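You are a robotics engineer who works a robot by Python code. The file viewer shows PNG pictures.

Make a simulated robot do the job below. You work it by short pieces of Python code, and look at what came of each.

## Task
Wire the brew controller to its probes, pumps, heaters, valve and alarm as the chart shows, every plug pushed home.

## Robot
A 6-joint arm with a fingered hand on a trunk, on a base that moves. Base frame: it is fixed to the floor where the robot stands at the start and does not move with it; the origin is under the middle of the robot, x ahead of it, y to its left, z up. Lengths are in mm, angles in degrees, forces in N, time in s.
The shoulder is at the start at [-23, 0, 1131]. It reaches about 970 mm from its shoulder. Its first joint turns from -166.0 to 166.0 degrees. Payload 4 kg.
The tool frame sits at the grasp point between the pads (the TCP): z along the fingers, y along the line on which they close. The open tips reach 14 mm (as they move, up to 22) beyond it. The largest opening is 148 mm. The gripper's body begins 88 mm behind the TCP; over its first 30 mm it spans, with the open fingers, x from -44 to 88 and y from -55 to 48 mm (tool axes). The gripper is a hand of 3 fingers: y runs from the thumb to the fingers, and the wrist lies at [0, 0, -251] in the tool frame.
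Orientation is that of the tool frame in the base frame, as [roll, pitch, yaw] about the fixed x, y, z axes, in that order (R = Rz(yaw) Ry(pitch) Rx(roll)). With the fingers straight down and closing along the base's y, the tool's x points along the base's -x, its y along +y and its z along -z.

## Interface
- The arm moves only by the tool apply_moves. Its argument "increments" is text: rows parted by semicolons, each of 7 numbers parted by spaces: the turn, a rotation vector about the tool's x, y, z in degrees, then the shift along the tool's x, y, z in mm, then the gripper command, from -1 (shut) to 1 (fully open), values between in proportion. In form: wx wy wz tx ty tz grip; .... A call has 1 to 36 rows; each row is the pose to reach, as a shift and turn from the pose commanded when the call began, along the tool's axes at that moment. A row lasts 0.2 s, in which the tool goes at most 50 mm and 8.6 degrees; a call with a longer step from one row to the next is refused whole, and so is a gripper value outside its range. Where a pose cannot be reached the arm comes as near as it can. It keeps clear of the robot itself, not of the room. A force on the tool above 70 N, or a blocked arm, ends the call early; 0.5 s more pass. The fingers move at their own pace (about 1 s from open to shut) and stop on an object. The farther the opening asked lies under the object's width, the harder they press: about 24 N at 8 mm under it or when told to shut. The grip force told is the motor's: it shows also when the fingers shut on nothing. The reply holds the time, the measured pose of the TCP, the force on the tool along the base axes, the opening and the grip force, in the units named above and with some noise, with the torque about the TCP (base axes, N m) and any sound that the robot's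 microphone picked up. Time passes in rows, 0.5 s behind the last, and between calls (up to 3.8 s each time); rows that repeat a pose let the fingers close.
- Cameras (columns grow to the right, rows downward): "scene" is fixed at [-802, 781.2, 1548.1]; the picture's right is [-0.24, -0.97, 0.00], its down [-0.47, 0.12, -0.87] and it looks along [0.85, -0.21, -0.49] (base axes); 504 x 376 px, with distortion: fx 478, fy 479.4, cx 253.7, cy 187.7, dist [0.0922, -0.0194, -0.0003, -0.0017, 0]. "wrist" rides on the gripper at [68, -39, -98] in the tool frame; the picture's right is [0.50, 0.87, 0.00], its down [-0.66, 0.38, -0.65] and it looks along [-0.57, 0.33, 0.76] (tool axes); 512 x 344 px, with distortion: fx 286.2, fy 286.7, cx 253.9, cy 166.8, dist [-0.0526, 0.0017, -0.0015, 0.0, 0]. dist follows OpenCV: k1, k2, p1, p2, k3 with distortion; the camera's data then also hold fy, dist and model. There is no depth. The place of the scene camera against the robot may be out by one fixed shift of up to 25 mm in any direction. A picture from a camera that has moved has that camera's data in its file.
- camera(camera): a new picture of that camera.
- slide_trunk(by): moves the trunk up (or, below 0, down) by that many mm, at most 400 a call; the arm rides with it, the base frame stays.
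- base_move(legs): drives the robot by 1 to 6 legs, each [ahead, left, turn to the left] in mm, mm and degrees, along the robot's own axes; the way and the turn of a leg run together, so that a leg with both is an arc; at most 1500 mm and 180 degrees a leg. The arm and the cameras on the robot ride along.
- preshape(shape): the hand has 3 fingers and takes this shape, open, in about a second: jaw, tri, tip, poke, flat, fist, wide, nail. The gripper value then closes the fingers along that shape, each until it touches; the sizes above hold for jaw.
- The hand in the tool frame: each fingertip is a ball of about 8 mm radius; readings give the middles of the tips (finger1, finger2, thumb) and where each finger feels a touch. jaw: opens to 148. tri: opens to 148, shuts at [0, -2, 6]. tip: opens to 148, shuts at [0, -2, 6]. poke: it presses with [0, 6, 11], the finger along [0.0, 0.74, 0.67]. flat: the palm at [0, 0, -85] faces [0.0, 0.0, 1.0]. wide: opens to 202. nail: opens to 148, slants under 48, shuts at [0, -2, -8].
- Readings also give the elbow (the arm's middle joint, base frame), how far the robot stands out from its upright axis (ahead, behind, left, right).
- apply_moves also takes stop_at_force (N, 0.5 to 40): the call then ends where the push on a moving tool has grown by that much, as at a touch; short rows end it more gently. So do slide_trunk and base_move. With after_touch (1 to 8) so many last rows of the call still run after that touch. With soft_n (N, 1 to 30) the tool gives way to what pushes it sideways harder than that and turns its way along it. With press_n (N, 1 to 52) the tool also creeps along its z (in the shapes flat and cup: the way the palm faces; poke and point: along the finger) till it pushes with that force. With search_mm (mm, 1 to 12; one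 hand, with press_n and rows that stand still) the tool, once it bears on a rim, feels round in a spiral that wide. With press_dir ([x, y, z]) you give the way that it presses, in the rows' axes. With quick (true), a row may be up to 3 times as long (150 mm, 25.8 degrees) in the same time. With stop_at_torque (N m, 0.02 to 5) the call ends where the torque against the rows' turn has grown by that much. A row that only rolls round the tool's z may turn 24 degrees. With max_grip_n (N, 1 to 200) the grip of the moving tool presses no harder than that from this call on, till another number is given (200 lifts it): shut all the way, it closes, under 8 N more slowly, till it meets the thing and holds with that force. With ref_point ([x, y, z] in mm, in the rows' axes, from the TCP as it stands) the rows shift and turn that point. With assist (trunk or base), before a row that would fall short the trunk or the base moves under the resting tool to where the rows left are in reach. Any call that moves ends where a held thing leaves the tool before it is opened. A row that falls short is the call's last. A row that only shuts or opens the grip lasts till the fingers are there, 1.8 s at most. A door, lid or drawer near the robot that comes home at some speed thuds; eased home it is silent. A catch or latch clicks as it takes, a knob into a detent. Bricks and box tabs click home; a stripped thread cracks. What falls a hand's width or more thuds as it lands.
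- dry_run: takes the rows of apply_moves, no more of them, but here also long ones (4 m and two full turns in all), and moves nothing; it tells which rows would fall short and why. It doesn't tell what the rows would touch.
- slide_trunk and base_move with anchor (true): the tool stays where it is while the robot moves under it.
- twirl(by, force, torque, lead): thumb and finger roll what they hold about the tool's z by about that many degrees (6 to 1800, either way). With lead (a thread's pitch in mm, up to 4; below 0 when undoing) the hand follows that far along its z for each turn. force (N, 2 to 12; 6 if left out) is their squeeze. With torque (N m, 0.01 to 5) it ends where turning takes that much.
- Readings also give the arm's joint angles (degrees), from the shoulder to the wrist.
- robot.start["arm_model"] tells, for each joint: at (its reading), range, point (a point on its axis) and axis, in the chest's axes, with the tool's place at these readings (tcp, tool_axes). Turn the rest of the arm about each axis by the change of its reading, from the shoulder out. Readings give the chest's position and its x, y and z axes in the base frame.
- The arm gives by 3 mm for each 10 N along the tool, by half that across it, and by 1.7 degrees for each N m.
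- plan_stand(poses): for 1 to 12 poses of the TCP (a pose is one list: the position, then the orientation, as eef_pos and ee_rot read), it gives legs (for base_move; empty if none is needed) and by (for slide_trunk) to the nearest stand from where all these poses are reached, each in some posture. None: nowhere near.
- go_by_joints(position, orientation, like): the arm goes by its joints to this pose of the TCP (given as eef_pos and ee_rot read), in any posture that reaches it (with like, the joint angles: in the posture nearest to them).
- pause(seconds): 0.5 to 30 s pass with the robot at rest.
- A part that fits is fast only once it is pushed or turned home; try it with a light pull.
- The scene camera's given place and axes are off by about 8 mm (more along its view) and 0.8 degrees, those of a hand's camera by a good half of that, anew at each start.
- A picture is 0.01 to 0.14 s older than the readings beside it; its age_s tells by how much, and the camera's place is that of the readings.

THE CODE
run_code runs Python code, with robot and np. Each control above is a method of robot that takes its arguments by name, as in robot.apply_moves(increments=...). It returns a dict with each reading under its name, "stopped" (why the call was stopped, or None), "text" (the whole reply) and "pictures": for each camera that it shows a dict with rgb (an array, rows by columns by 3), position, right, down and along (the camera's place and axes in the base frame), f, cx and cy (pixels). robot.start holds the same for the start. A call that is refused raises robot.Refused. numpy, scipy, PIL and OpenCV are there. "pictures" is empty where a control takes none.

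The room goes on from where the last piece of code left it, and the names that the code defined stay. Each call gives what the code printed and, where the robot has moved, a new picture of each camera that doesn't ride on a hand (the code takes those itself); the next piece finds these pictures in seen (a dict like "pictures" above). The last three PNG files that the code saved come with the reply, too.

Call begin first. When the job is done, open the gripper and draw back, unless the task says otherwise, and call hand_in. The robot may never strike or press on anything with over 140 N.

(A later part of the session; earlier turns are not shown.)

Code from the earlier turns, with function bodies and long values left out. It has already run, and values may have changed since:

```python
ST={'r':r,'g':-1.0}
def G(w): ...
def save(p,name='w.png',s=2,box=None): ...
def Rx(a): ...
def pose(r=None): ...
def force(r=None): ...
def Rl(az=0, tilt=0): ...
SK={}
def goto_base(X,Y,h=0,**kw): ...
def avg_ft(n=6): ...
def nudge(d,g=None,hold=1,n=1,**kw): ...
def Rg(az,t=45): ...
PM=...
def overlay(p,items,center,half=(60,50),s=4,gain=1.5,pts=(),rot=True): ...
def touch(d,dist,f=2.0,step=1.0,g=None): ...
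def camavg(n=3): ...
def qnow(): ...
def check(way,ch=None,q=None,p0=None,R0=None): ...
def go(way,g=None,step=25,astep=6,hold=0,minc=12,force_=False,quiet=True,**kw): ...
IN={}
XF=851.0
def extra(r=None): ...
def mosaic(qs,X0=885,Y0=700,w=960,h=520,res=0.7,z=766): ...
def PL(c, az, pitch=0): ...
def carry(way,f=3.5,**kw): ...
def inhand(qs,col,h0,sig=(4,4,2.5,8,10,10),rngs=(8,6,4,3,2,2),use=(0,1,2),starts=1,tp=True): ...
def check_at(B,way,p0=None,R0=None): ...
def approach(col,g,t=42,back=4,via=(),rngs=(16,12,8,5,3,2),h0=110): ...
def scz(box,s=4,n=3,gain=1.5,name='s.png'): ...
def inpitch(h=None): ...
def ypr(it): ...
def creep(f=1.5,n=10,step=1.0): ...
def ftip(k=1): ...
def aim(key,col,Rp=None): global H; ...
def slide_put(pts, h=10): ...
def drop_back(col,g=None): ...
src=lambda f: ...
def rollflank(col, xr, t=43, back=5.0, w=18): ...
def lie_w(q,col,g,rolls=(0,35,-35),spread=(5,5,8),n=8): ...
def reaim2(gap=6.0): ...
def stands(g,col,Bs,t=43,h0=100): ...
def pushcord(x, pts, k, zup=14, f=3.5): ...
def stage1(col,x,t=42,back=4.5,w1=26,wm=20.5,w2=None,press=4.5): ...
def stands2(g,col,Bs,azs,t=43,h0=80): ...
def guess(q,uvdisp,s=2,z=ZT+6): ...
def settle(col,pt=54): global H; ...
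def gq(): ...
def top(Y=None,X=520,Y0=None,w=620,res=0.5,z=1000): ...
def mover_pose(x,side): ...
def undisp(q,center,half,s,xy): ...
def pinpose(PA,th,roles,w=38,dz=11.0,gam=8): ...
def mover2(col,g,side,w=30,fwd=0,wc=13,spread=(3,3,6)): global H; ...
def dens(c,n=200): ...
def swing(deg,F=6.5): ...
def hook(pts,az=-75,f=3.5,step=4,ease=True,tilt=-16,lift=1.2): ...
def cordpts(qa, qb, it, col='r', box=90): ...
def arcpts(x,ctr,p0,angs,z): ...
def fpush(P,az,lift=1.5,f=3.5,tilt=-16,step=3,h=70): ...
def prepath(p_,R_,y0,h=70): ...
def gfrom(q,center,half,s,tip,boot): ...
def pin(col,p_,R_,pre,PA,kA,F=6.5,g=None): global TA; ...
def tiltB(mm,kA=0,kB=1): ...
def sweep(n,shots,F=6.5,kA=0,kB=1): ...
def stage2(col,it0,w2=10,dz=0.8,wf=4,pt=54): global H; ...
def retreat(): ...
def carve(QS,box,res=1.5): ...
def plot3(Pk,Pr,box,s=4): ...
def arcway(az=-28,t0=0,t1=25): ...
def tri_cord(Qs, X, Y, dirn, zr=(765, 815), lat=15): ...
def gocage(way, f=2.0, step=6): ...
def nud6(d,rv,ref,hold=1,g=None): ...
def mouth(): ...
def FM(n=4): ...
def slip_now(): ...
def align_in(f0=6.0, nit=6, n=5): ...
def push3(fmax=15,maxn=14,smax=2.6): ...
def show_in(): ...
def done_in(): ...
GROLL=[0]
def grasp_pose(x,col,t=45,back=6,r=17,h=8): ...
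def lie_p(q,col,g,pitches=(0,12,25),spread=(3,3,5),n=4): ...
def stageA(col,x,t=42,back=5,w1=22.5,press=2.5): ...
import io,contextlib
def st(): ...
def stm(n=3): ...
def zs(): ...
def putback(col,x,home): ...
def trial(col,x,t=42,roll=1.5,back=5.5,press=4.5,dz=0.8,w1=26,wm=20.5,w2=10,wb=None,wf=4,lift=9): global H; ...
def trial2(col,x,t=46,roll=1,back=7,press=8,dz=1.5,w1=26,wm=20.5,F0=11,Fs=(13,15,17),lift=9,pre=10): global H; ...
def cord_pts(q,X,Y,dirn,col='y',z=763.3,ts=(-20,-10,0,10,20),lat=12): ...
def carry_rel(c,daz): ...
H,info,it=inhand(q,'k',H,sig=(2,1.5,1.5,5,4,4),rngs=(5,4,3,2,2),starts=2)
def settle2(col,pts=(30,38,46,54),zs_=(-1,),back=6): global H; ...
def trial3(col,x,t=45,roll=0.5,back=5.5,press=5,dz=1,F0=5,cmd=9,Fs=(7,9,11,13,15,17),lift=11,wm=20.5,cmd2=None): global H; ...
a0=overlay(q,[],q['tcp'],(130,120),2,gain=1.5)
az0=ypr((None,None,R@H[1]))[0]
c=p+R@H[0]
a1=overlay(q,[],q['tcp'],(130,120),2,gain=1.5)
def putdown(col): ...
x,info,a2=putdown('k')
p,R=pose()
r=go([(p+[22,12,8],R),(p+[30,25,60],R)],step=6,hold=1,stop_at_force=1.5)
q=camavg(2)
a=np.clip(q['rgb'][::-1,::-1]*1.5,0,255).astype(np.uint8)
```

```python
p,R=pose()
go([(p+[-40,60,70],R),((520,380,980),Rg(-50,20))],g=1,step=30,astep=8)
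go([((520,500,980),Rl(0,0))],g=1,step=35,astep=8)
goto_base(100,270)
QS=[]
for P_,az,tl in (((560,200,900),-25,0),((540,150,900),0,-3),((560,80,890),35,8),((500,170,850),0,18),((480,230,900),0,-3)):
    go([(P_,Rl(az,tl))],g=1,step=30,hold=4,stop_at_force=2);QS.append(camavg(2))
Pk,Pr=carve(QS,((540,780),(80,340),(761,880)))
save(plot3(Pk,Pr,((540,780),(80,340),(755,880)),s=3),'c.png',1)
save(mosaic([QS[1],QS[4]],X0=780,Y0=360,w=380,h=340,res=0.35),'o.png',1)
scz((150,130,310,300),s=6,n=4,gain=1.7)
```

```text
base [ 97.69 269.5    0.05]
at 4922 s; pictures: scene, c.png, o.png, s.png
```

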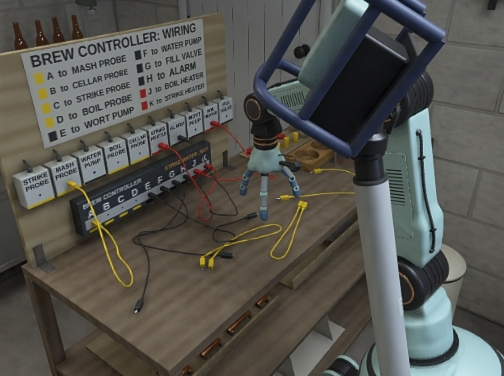

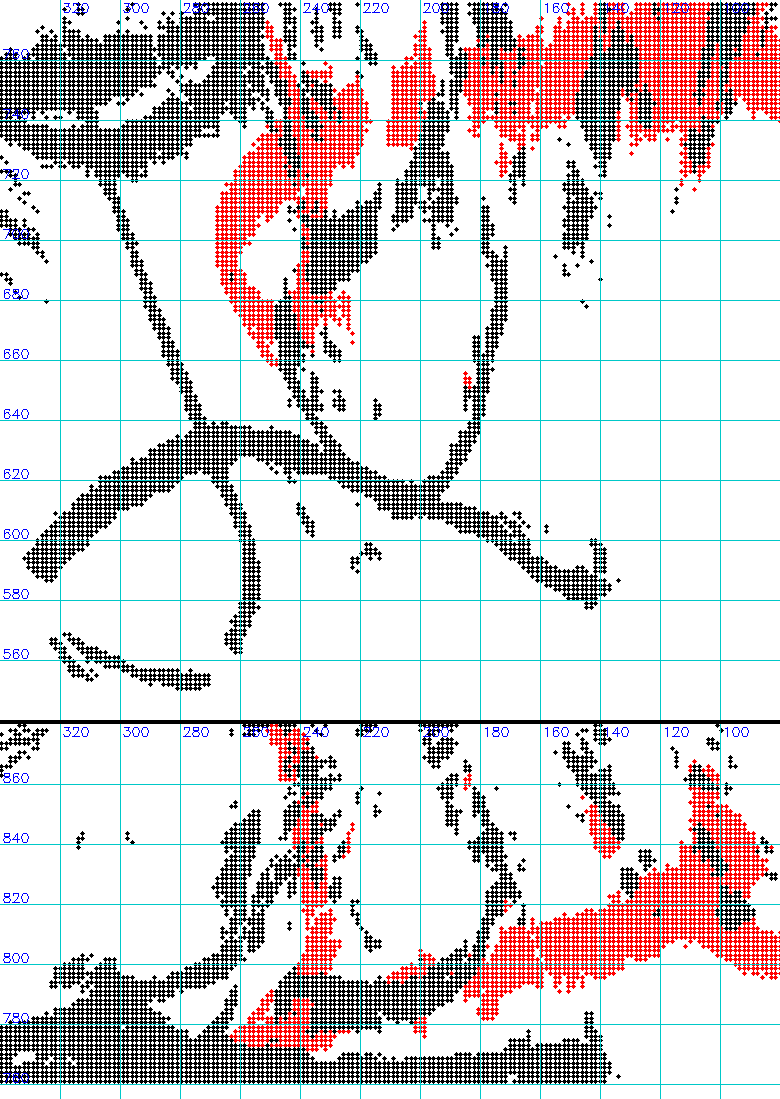

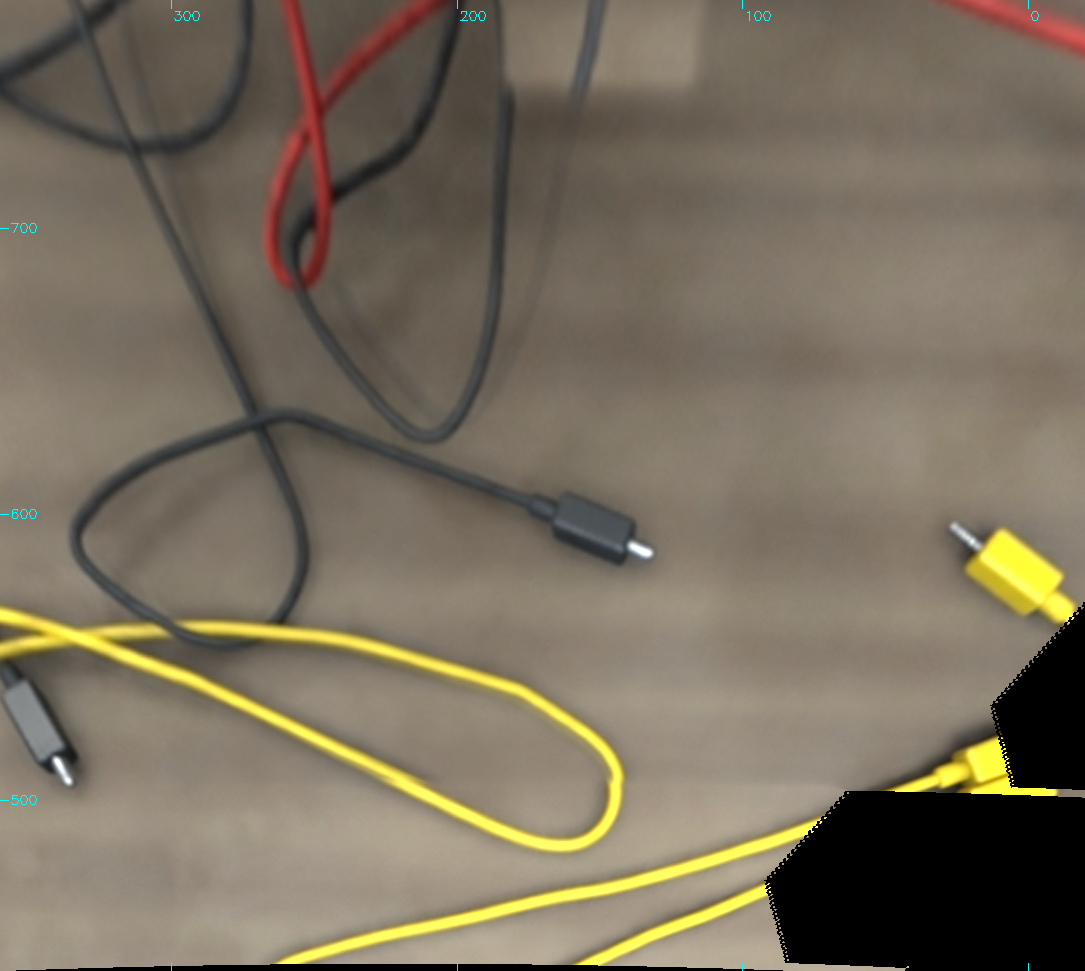

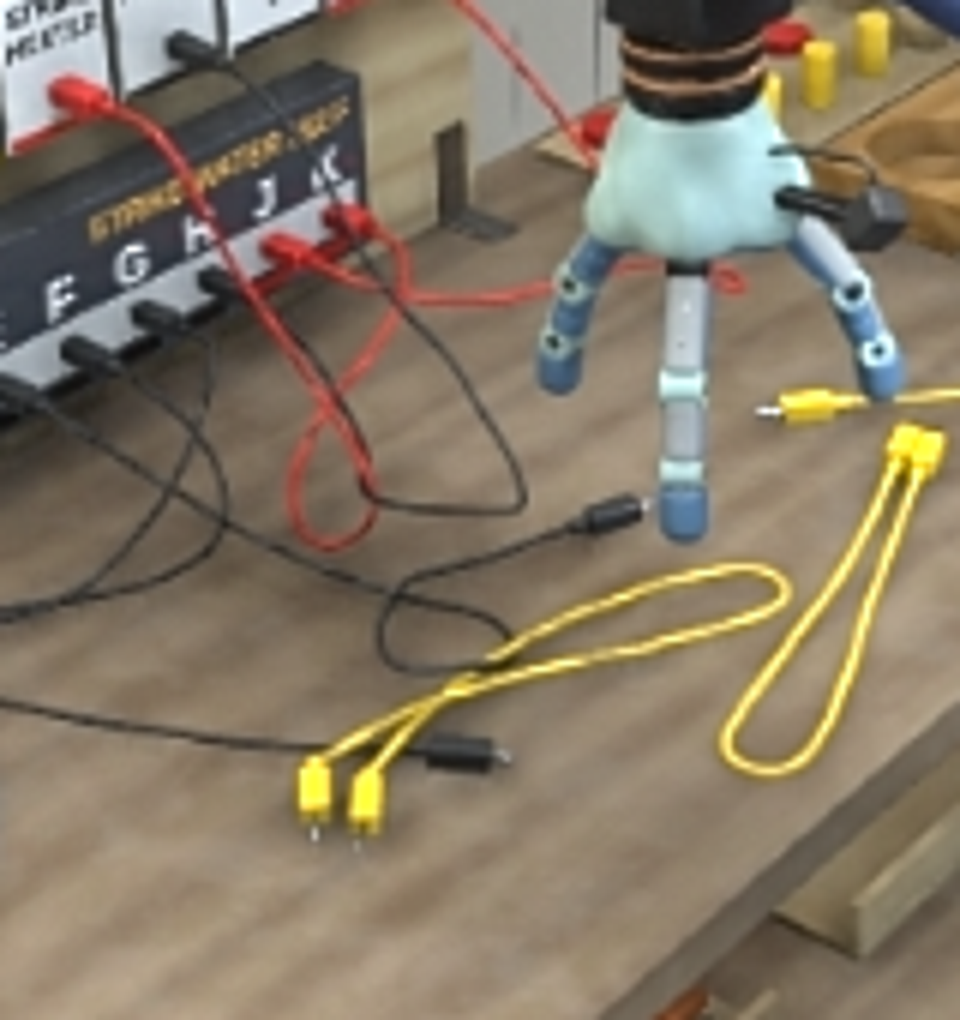

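```python
x,info,it=lie_w(QS[1],'k',(593,152,-115),rolls=(0,25,-25),spread=(2,2,3),n=3);xk=x.copy()
GROLL[0]=0.5
for t in (42,45): stands(xk,'k',[(100,600),(100,650),(70,650)],t=t,h0=50)
```

```text
lie [ 594.1  152.4 -113.3    4. ] 1.0 0.01 37
(100, 600) {'panel': 123, 'table': 12, 'lim': 8, 'j6': 52, 'err': np.float64(0.3), 'q': array([ 28.,  40.,  64., -39.,  66., 164.])}
(100, 650) {'panel': 123, 'table': 12, 'lim': 14, 'j6': 52, 'err': np.float64(0.3), 'q': array([ 32.,  45.,  55., -38.,  67., 157.])}
(70, 650) {'panel': 123, 'table': 12, 'lim': 17, 'j6': 53, 'err': np.float64(0.3), 'q': array([ 31.,  51.,  42., -36.,  73., 154.])}
(100, 600) {'panel': 119, 'table': 10, 'lim': 5, 'j6': 52, 'err': np.float64(0.3), 'q': array([ 27.,  40.,  65., -43.,  67., 166.])}
(100, 650) {'panel': 119, 'table': 10, 'lim': 11, 'j6': 52, 'err': np.float64(0.3), 'q': array([ 31.,  45.,  56., -41.,  67., 160.])}
(70, 650) {'panel': 119, 'table': 10, 'lim': 15, 'j6': 53, 'err': np.float64(0.3), 'q': array([ 30.,  51.,  43., -40.,  73., 157.])}
at 4922 s; pictures: none, as the robot has not moved
```

```python
def trial4(col,x,t=45,roll=1,back=5.5,press=5,dz=0.7,F0=5,cmd=8,Fs=(7,9,11,13,15,17),lift=11,wm=20.5,steps=(16.8,),refit_=True):
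    global H
    GROLL[0]=roll;dw=(PM[col]['W']-12.3)*1.155;s=[]
    def rec(n,m=1):
        v=stm(m) if m>1 else st();s.append('%s[z %.1f %.1f sep %.1f D %.1f w %.1f F %.1f n%.0f Fz %.0f]'%(n,*zs()[1:],*v,force()[2]));return v
    with contextlib.redirect_stdout(io.StringIO()):
        it0=stage1(col,x,t=t,back=back,wm=wm,press=press);v=rec('s1')
        for w_ in steps:
            if v[4]>=2 and v[2]<18.5+dw: break
            nudge([0,0,-dz],g=G(w_+dw),hold=5,max_grip_n=F0);v=rec('w%g'%w_)
        nudge([0,0,-dz],g=G(cmd+dw),hold=4,max_grip_n=F0);rec('c1',2)
        p,Rm=pose();H=(Rm.T@(it0[1]-p),Rm.T@it0[2])
        nudge([0,0,lift],n=6,hold=2);v=rec('up',2)
        if v[2]>12.8+dw:
          for F_ in Fs:
            if v[1]<9.3 or v[0]<22.2+dw*.8 or v[4]<1.5: break
            nudge([0,0,0.3],hold=3,max_grip_n=F_);v=rec('F%g'%F_,2)
            if v[3]<F_-2: break
    sep,D,w,F,n=v
    good=bool(sep>=21.7+dw*0.8 and D>=8.7 and F>13 and n>1.5);IN['good']=good
    print('t%g roll%g back%g press%g F0 %g'%(t,roll,back,press,F0),'->','GOOD' if good else 'weak');print('    ','\n     '.join(s))
    return good
go([((540,270,980),Rl(0,0))],g=1,step=35)
goto_base(100,620)
go([((560,480,960),Rg(-60,25))],g=1,step=35,astep=8)
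x,a=approach('k',xk[:3],t=45,back=5.5,h0=80,via=[((560,260,930),Rg(-100,35))]);save(a,'c.png',1.2)
```

```text
base [ 93.93 620.51   0.15]
Traceback (most recent call last):
  File "code487", line 25, in <module>
    go([((560,480,960),Rg(-60,25))],g=1,step=35,astep=8)
    ~~^^^^^^^^^^^^^^^^^^^^^^^^^^^^^^^^^^^^^^^^^^^^^^^^^^
  File "code66", line 31, in go
    if (bad or not t.startswith('every row')) and not force_: raise RuntimeError(str((w,t)))
                                                              ^^^^^^^^^^^^^^^^^^^^^^^^^^^^^^
RuntimeError: ({'air': 829, 'amber': 966, 'stout': 1078, 'pale': 865, 'wheat': 762, 'panel': 208, 'table': 200, 'lim': -66, 'j6': 59, 'err': np.float64(0.0), 'q': array([   8.,   -6.,   99.,  -21.,   60., -239.])}, 'would fall short: row 3 (row 3: joint 6 at its end (1 is at the shoulder); short by 49.0 mm and 61.0 degrees; another posture of the arm reaches the last pose; with assist the robot looks for a place from which the rows are in reach)')
at 4927 s; pictures: scene
```

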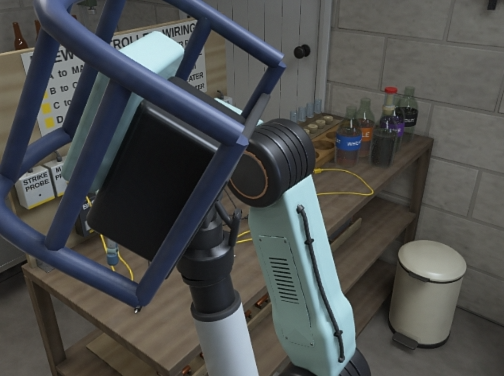

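```python
go([((560,560,970),Rg(0,15))],g=1,step=35,astep=8)
go([((560,480,960),Rg(-60,25))],g=1,step=35,astep=8)
x,a=approach('k',xk[:3],t=45,back=5.5,h0=80,via=[((560,260,930),Rg(-100,35))]);save(a,'c.png',1.2)
```

```text
far [ 595.08  151.3  -112.74] 0.71 0.16
near [ 594.47  151.42 -112.48] 0.67 0.06
at 4938 s; pictures: scene, c.png
```

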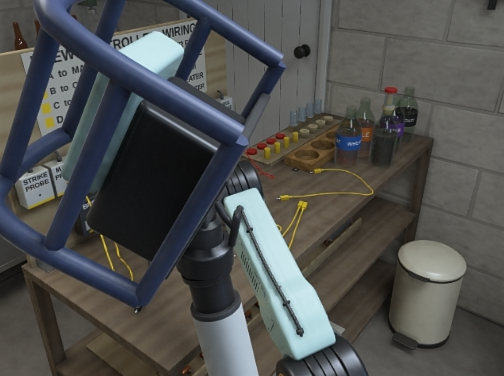

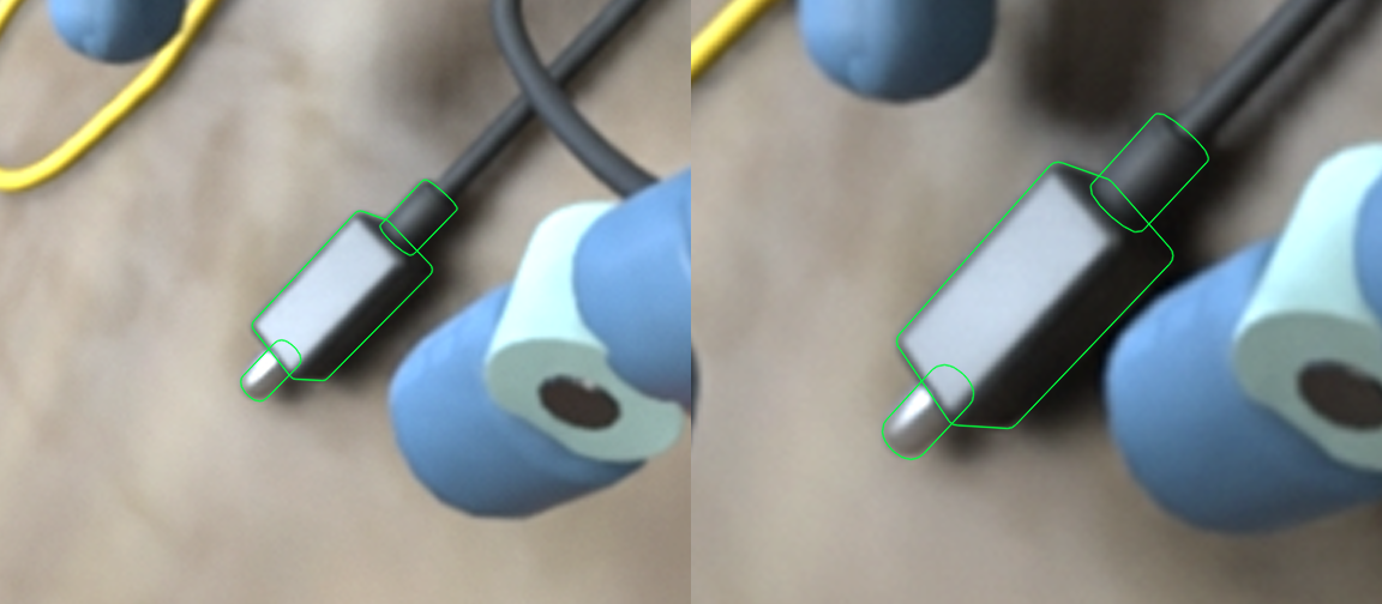

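```python
good=trial4('k',x)
if ST['r'].get('touch'): save(settle2('k',pts=(44,50,56),zs_=(3,),back=5),'c.png',1.2)
```

```text
t45 roll1 back5.5 press5 F0 5 -> weak
     s1[z 2.2 2.0 sep 26.7 D 24.0 w 17.1 F 0.7 n2 Fz 4]
     c1[z 3.0 3.1 sep 24.8 D 14.8 w 16.1 F 5.0 n2 Fz 3]
     up[z 12.5 12.0 sep 25.0 D 14.1 w 13.5 F 4.9 n2 Fz -0]
     F7[z 12.9 11.4 sep 24.4 D 10.8 w 12.5 F 7.2 n3 Fz 0]
     F9[z 11.3 9.6 sep 25.9 D 14.3 w 7.6 F 2.3 n2 Fz -0]
  try 44 3 pitch 46.9 [ 0.   0.9 -3.5 -7.8  2.8  2.9] 0.65 0.23 34
  try 50 3 pitch 51.2 [ 2.   0.6 -3.4 -3.7  1.3 -1.6] 0.59 0.31 32
  try 56 3 pitch 54.6 [ 1.4  0.6  0.3 -1.  -1.2  3.4] 0.62 0.17 26
pitch 46.9
  tips [array([-1.2, -0.9, 17.5]), array([ -9.4, -13.2,   4.5]), array([-8.8, 12.6,  5.8])] touch [None, array([-8.3, -6.6,  5.2]), array([-9.1,  5.4,  5.7])] F [-0.11  0.1  -0.31] w 7.0 1.3
at 4957 s; pictures: scene, c.png
```

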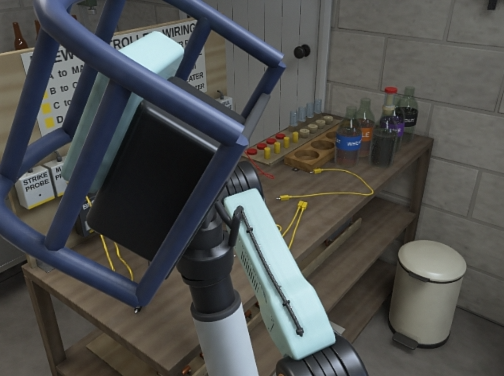

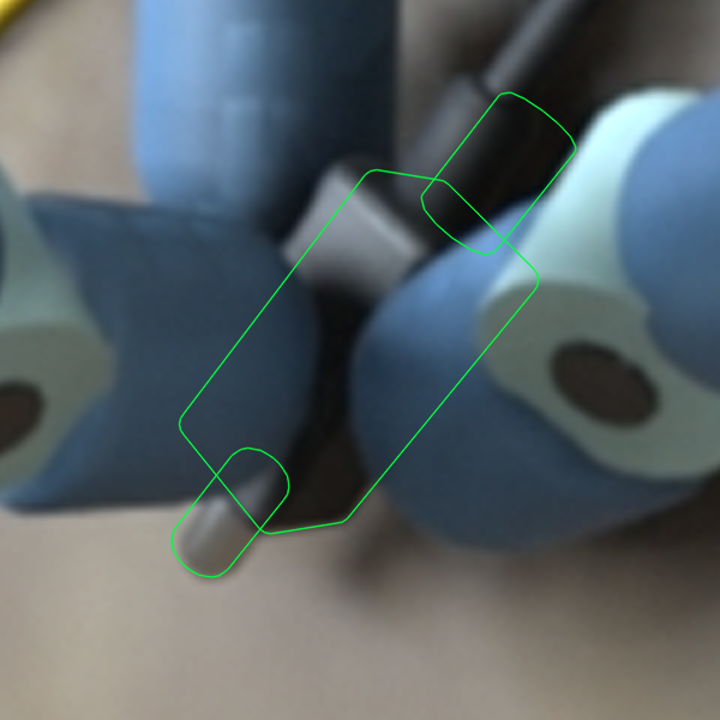

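```python
nudge([0,0,0.3],g=G(3),hold=5,max_grip_n=9);print(stm(4))
save(settle2('k',pts=(46,52,58),zs_=(3,),back=5),'c.png',1.2)
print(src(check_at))
def flatpose(key,x=-8,pitch=12,gap=4.5,col='k',dz=0,dy=0,roll=0):
    R=Rx(roll)@Rg(0,pitch);c=np.r_[XF-gap-PM[col]['L']/2,SK[key]]+[0,dy,dz]
    return c+[x+6.5*np.sin(np.radians(pitch)),0,0]-R@[0,0,6],R
for B in ((70,290),(40,290),(40,330),(10,300)):
    print(B,check_at(B,[PL((700,200,990),0,0),PL((800,111,965),0,0),PL((833,111,965),0,0),flatpose('WORT PUMP')]))
```

```text
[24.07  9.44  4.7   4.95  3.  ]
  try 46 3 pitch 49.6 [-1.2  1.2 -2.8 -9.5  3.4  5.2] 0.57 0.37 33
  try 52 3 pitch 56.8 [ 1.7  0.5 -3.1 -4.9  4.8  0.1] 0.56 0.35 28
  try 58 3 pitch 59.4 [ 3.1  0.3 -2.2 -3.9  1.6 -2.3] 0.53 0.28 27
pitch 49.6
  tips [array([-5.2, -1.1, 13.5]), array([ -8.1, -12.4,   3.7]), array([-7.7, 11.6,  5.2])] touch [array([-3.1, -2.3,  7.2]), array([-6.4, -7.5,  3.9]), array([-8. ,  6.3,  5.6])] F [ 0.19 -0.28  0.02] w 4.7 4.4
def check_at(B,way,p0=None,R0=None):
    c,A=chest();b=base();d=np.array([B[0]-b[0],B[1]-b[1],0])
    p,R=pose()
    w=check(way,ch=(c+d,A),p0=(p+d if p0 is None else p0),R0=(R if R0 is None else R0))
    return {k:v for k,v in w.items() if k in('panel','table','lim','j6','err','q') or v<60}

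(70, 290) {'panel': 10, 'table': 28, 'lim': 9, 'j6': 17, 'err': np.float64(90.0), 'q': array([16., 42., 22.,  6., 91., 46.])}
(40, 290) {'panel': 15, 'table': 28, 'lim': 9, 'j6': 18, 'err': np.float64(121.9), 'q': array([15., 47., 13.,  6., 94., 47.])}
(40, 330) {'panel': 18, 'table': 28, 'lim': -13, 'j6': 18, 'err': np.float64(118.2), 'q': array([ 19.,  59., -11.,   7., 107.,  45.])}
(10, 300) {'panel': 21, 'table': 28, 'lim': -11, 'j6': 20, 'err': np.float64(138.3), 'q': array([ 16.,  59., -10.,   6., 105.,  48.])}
at 4960 s; pictures: scene, c.png
```

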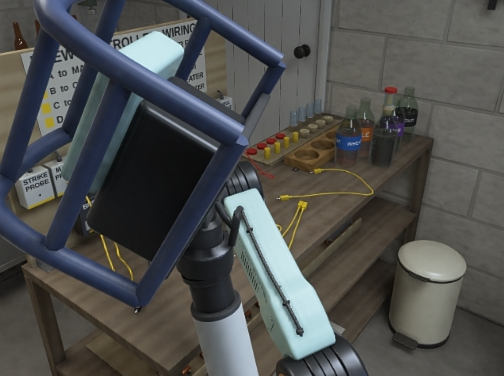

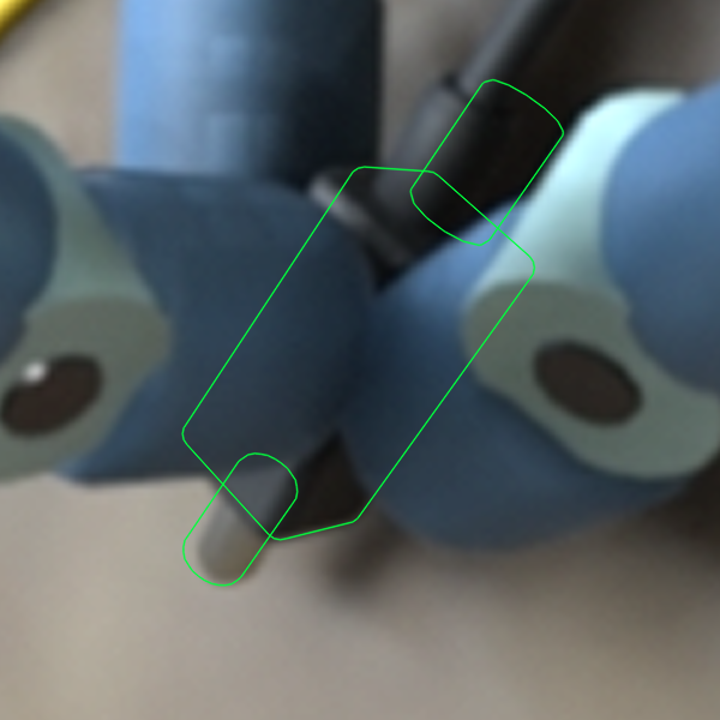

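```python
nudge([0,0,0.3],g=-1,hold=4,max_grip_n=6.5);print(stm(4))
def flatpose(key,x=-8,t=80,gap=4.5,col='k',dz=0,dy=0,roll=0):
    R=Rx(roll)@Rg(0,t);c=np.r_[XF-gap-PM[col]['L']/2,SK[key]]+[0,dy,dz]
    return c+[x+6.5*np.cos(np.radians(t)),0,0]-R@[0,0,6],R
for B in ((70,290),(40,290),(40,330),(10,300),(70,350)):
    print(B,check_at(B,[PL((700,200,990),0,0),PL((800,111,965),0,0),PL((833,111,965),0,0),flatpose('WORT PUMP')]))
q=camavg(3);save(overlay(q,[],q['tcp']+q['R']@H[0],(60,60),6,gain=2.2),'c.png',1.2)
```

```text
[24.07  9.44  4.6   5.75  3.  ]
(70, 290) {'panel': 21, 'table': 31, 'lim': 9, 'j6': 17, 'err': np.float64(0.2), 'q': array([ 21.,  20.,  91., 139.,  32., -82.])}
(40, 290) {'panel': 21, 'table': 30, 'lim': 9, 'j6': 19, 'err': np.float64(0.2), 'q': array([ 19.,  24.,  84., 137.,  29., -80.])}
(40, 330) {'panel': 21, 'table': 31, 'lim': 9, 'j6': 18, 'err': np.float64(0.2), 'q': array([ 23.,  27.,  80., 130.,  31., -73.])}
(10, 300) {'panel': 21, 'table': 30, 'lim': 9, 'j6': 19, 'err': np.float64(0.1), 'q': array([ 19.,  29.,  75., 132.,  26., -74.])}
(70, 350) {'panel': 21, 'table': 31, 'lim': 9, 'j6': 17, 'err': np.float64(0.3), 'q': array([ 27.,  24.,  85., 129.,  35., -73.])}
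at 4964 s; pictures: scene, c.png
```

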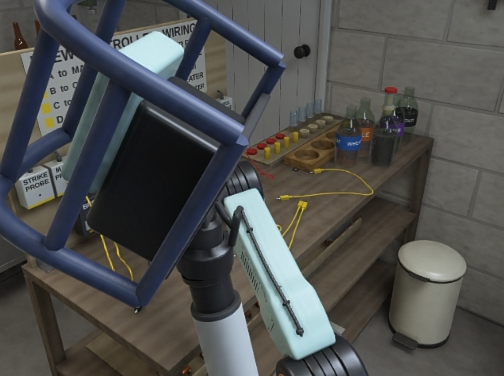

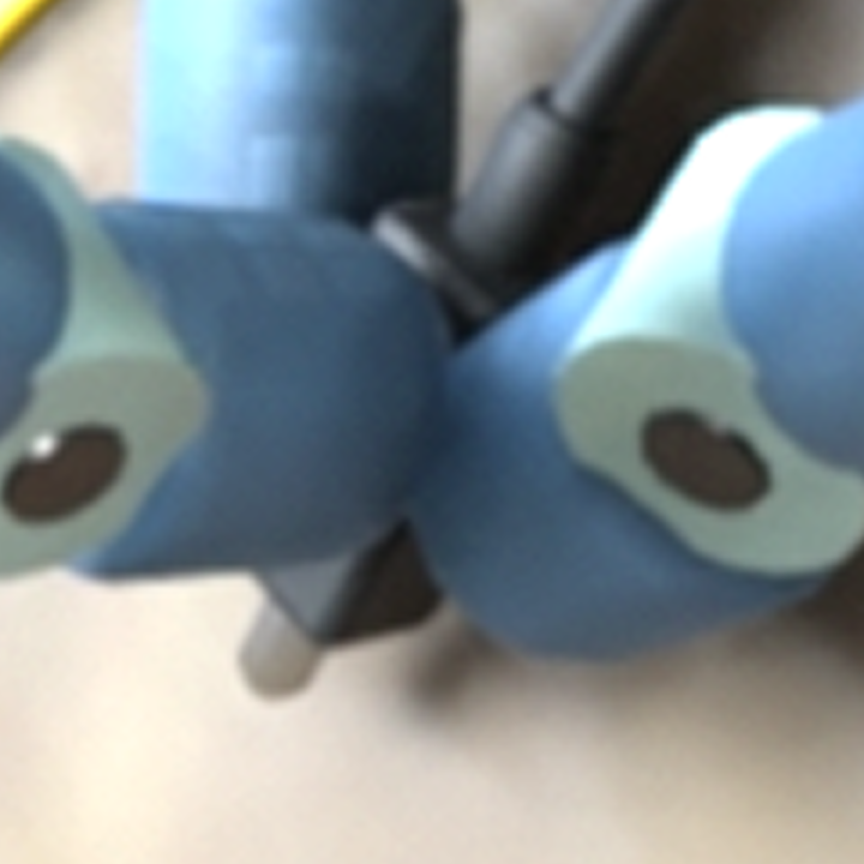

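```python
nudge([0,0,2],g=-1,hold=4,max_grip_n=8.5);print(stm(4))
nudge([0,0,2],g=-1,hold=4,max_grip_n=10);print(stm(4))
save(settle2('k',pts=(56,62,68,74),zs_=(3,),back=6),'c.png',1.2)
```

```text
[24.07  9.44  4.6   5.78  3.  ]
[24.07  9.44  4.7   6.85  3.  ]
  try 56 3 pitch 60.1 [ 1.7  0.4 -0.9 -4.5  4.2  4.3] 0.81 0.13 31
  try 62 3 pitch 61.2 [ 2.3  0.3  0.  -3.2 -0.7  3.3] 0.85 0.14 29
  try 68 3 pitch 64.1 [ 4.1 -0.1  0.6 -3.6 -3.9  0.9] 0.79 0.13 26
  try 74 3 pitch 65.9 [ 4.7 -0.1  1.9 -2.5 -8.1 -0.5] 0.79 0.26 25
pitch 61.2
  tips [array([-9.2,  0.6, 12.6]), array([-10.1, -11.9,   4. ]), array([-9.9, 12.1,  2.5])] touch [array([-5.4, -2.4,  6.4]), array([-9.3, -6.9,  4.5]), array([-9.5,  5.9,  3.1])] F [ 0.08 -0.08  0.09] w 4.7 7.2
at 4970 s; pictures: scene, c.png
```

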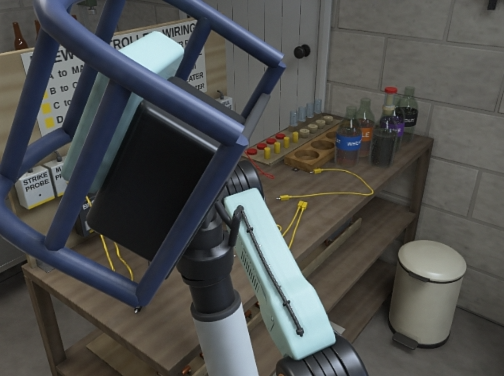

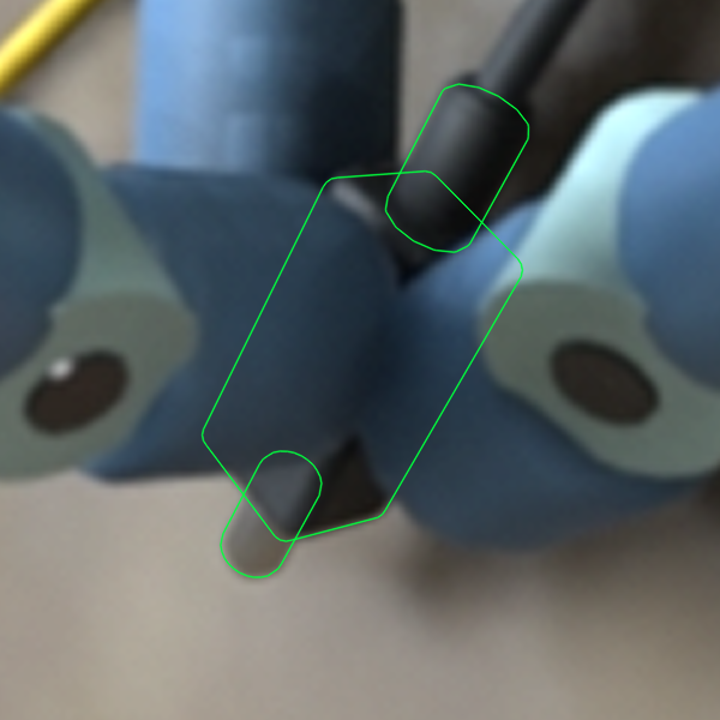

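```python
p,R=pose();print(p+R@H[0],ypr((0,0,R@H[1])))
carry([PL((565,140,795),-100,18),PL((545,125,810),-70,20)]);print(stm(2))
goto_base(75,460,anchor=True)
carry([PL((560,115,830),-35,20)]);print(stm(2))
goto_base(70,290,anchor=True)
carry([PL((590,110,850),-5,20)]);print(stm(2),qnow())
q=camavg(3);H,info,it=inhand(q,'k',H,sig=(2,1.5,1.5,5,4,4),rngs=(5,4,3,2,2),starts=3);print(inpitch(),info['x'].round(1),info['inl'])
save(overlay(q,[it],it[1],(60,60),5,gain=1.8),'c.png',1.2)
scz((150,110,310,300),s=5,n=4,gain=1.7)
```

```text
[594.09 147.41 778.27] [-108.9   16.5   -1.1]
[24.07  8.2   4.8   6.95  3.  ]
base [ 84.71 458.71   0.25]
[24.07  8.71  3.9   8.2   3.  ]
base [ 64.73 291.93  -0.05]
[23.07  8.15  4.6  10.3   3.  ] [ 26.5  -1.3 118.   59.8  19.4  -5.7]
62.06437797062337 [-1.   0.1 -0.7  0.   0.8 -0.6] 1.0
at 4989 s; pictures: scene, c.png, s.png
```

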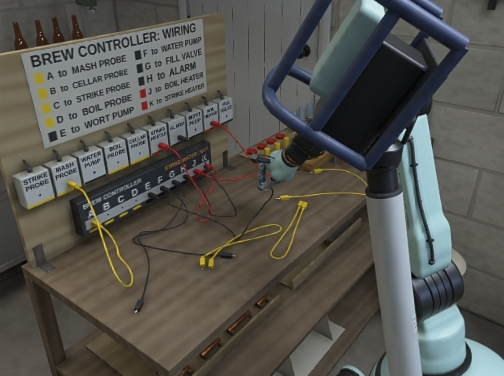

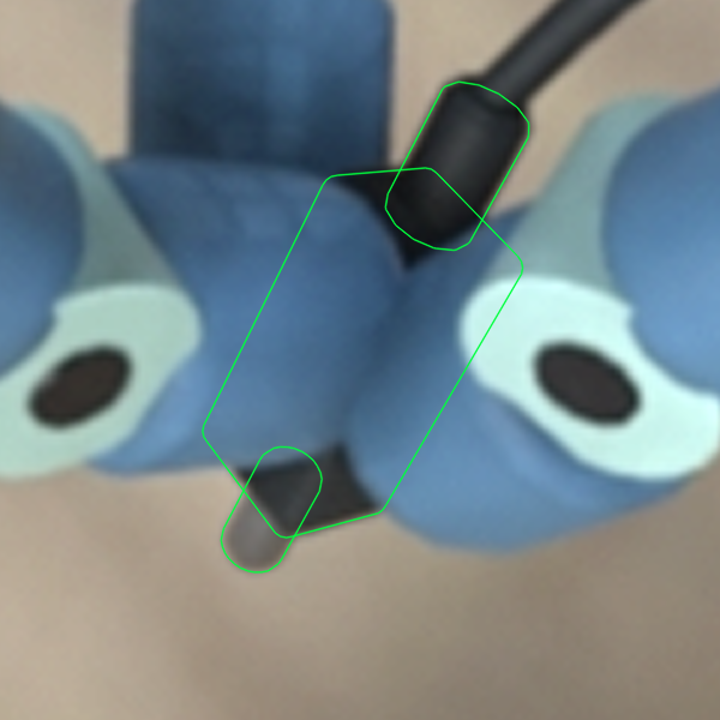

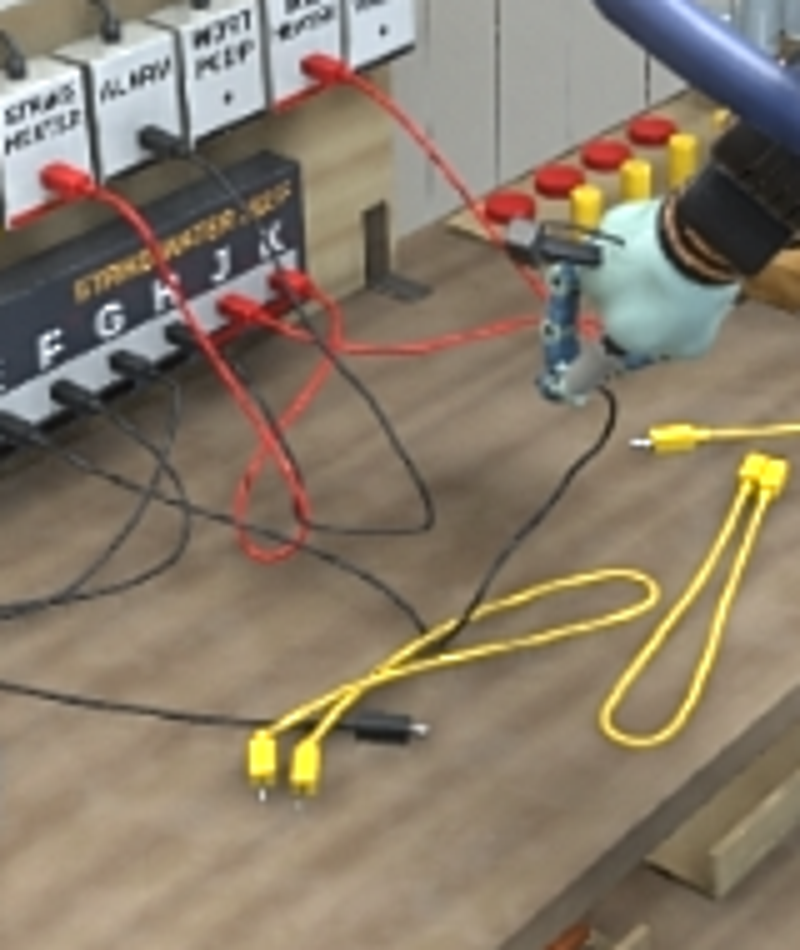

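```python
way=[PL((660,111,940),0,15),PL((740,111,975),0,8),PL((785,111,972),0,0)]
print(check(way));carry(way);print(stm(2),force())
a=aim('WORT PUMP','k');save(a,'c.png',1.3);print(stm(2))
```

```text
{'air': 438, 'amber': 582, 'stout': 693, 'pale': 479, 'wheat': 376, 'panel': 78, 'table': 114, 'lim': 31, 'j6': 20, 'err': np.float64(0.1), 'q': array([ 22.,  13.,  87.,  77.,  21., -18.])}
[22.57  8.18  4.7  10.25  3.  ] [ 0.08 -0.24 -0.38]
refit [ 0.1 -0.1 -0.   0.  -0.2 -0.3] 1.0 pitch 61.8
hole [111.75 965.68] map [111.14 964.94]
hole [111.65 965.38] tip->hole [8.75 1.04 0.35]
hole [111.7  966.18] tip->hole [ 7.36 -0.21  0.14]
[23.16  8.13  5.5  10.    3.  ]
at 5005 s; pictures: scene, c.png
```

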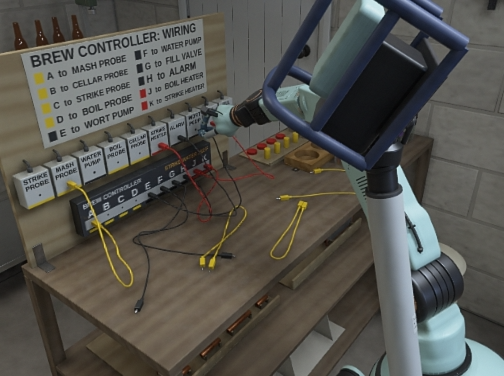

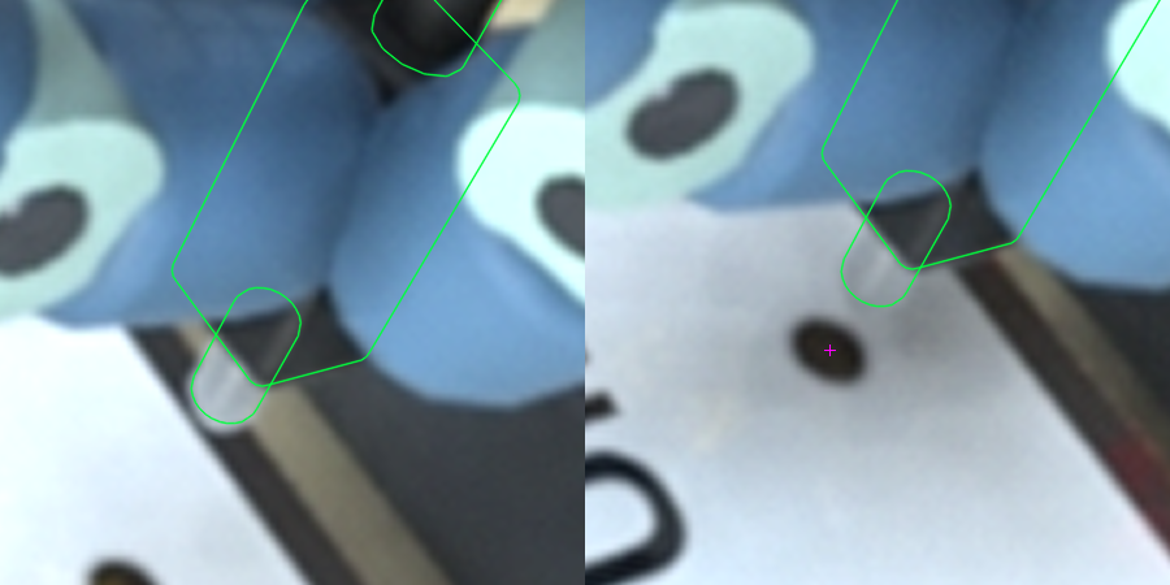

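```python
F0_,T0_=avg_ft(10);print(F0_,T0_*1000);IN['T0']=T0_*0.8;IN['Hs']=H
b_=creep(n=12);save(b_,'c.png',1.5);print(stm(2))
```

```text
[ 0.12  0.08 -0.28] [-1.4  -0.18 -7.  ]
steps 9 F [-1.77 -0.57  0.2 ] model tip [852.51 111.21 965.75]
[23.16  8.13  4.5  10.    3.  ]
at 5023 s; pictures: scene, c.png
```

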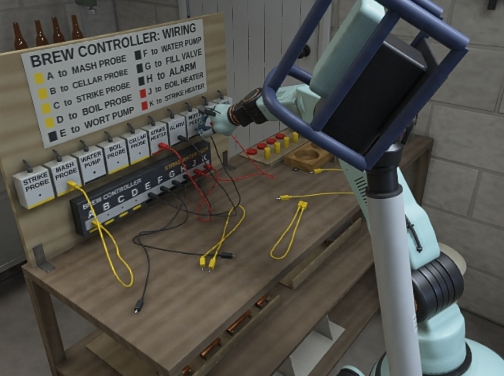

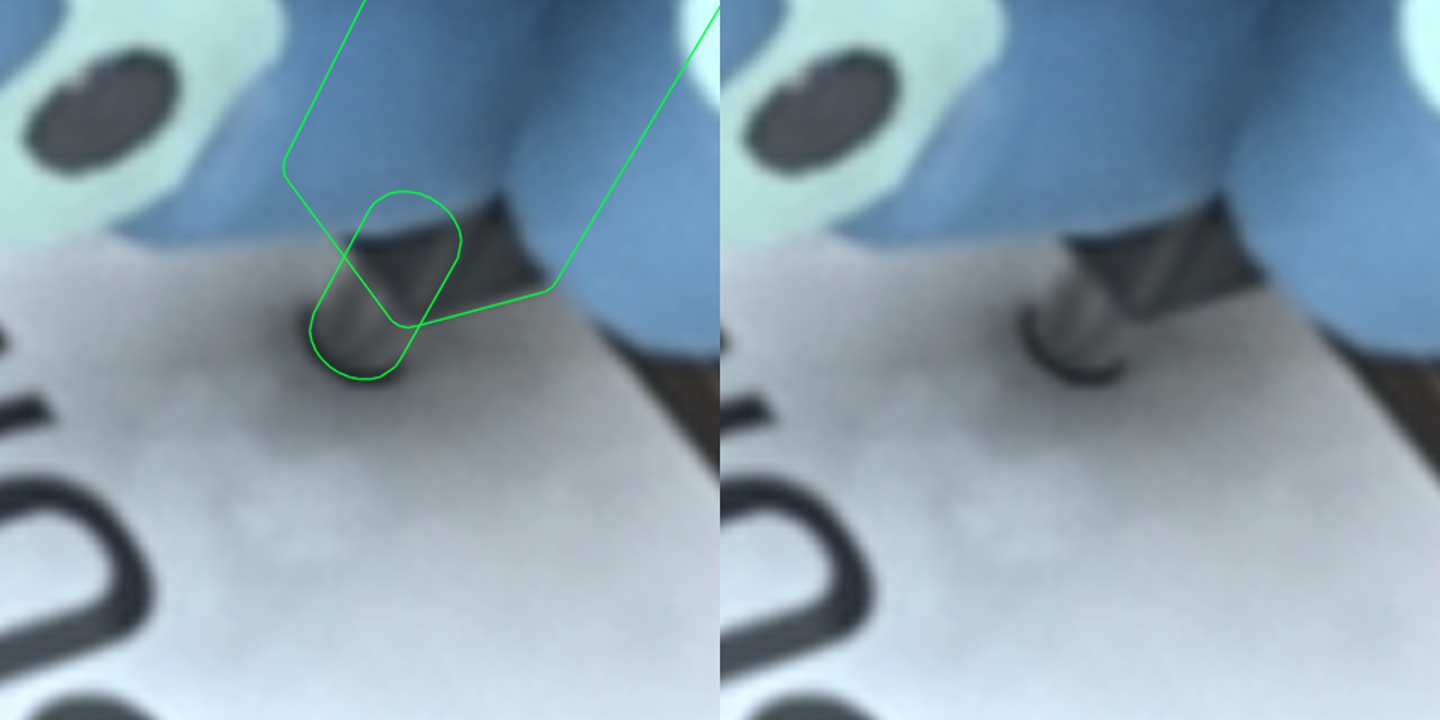

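```python
align_in(f0=5.,nit=7,n=4)
print(slip_now(),stm(2));save(show_in(),'c.png',1.3)
```

```text
al x 2.0 F[-1.6 -0.4 -0.1] M[ 1. -5. 27.] [0. 0. 0.]
 al x 2.2 F[-2.1 -0.4 -0.1] M[ 1.  0. 20.] [0. 0. 0.]
 al x 3.3 F[-3.4 -0.2  0.1] M[-10.  11.  -2.] [0. 0. 0.]
(np.float64(6.999884424994207), 1.0, np.float64(0.2839788497052255)) [23.35  7.68  4.1   9.8   3.  ]
at 5031 s; pictures: scene, c.png
```

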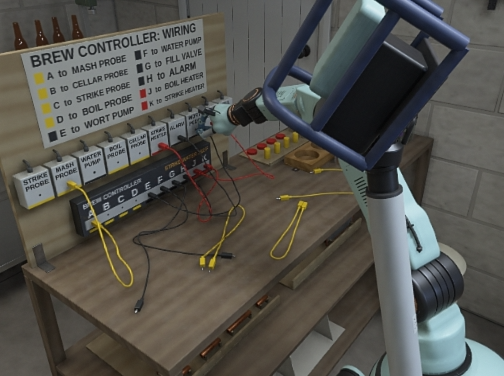

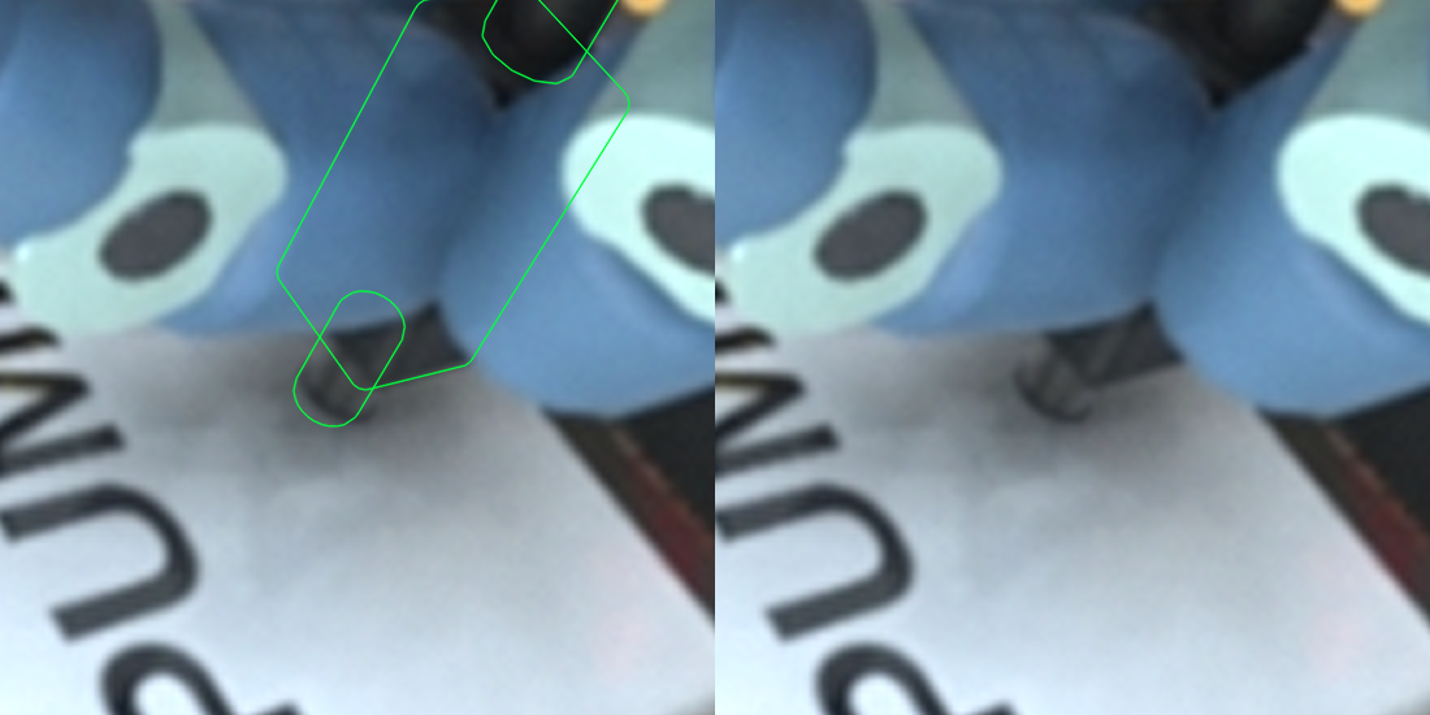

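```python
def push3(fmax=15,maxn=14,smax=2.6,fstop=None):
    hard=0;gap=None;F_,M_=FM(2)
    for i in range(maxn):
        rv=np.r_[0,np.clip(M_[1:]/25,-1,1)*(np.abs(M_[1:])>20)]
        dx=1.1 if F_[0]>-fmax+2.5 else (0.6 if F_[0]>-fmax else 0)
        if gap is not None and gap<1.3: rv*=0
        nud6(np.r_[dx,np.clip(F_[1:]*0.25,-.5,.5)*(np.abs(F_[1:])>0.7)],rv,mouth());F_,M_=FM(3)
        gap,inl,s=slip_now();r=ST['r'];v=st()
        print(' F%s M%s gap %.1f (%.2f) slip %.1f sep %.1f D %.1f grip %.1f/%.1f'%(F_.round(1),M_[1:].round(),gap,inl,s,*v[:4]),extra() or '')
        if inl<0.45 or r['grip_force']<4 or v[0]<20.8: return 'unsure'
        if gap<1.3 and F_[0]<-fmax+2.5: hard+=1
        if (hard>=2 and F_[0]<-fmax+1) or hard>=3: return 'home'
        if s>smax and gap>=1.3: return 'slip'
        if fstop and F_[0]<-fstop and gap>=1.3: return 'fstop'
    return 'open'
print(push3(fmax=13,maxn=5,smax=1.8,fstop=8.5));save(show_in(),'c.png',1.3)
```

```text
F[-4.7 -0.5  0.4] M[-18.  -2.] gap 6.8 (1.00) slip 0.3 sep 24.1 D 9.3 grip 3.9/10.3 
 F[-5.2 -0.4  0.5] M[-20.  -2.] gap 5.8 (0.95) slip 0.4 sep 23.0 D 9.3 grip 4.3/9.6 
 F[-7.1 -0.4  0.6] M[-12.   7.] gap 5.4 (1.00) slip 1.4 sep 23.0 D 9.3 grip 5.2/10.1 
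 F[-8.4 -0.3  0.9] M[ -3. -20.] gap 4.8 (1.00) slip 1.3 sep 24.7 D 8.4 grip 4.5/9.1 
 F[-9.  -0.5  1.1] M[-5. -4.] gap 5.3 (1.00) slip 2.0 sep 24.7 D 8.4 grip 4.5/10.2 
slip
at 5043 s; pictures: scene, c.png
```

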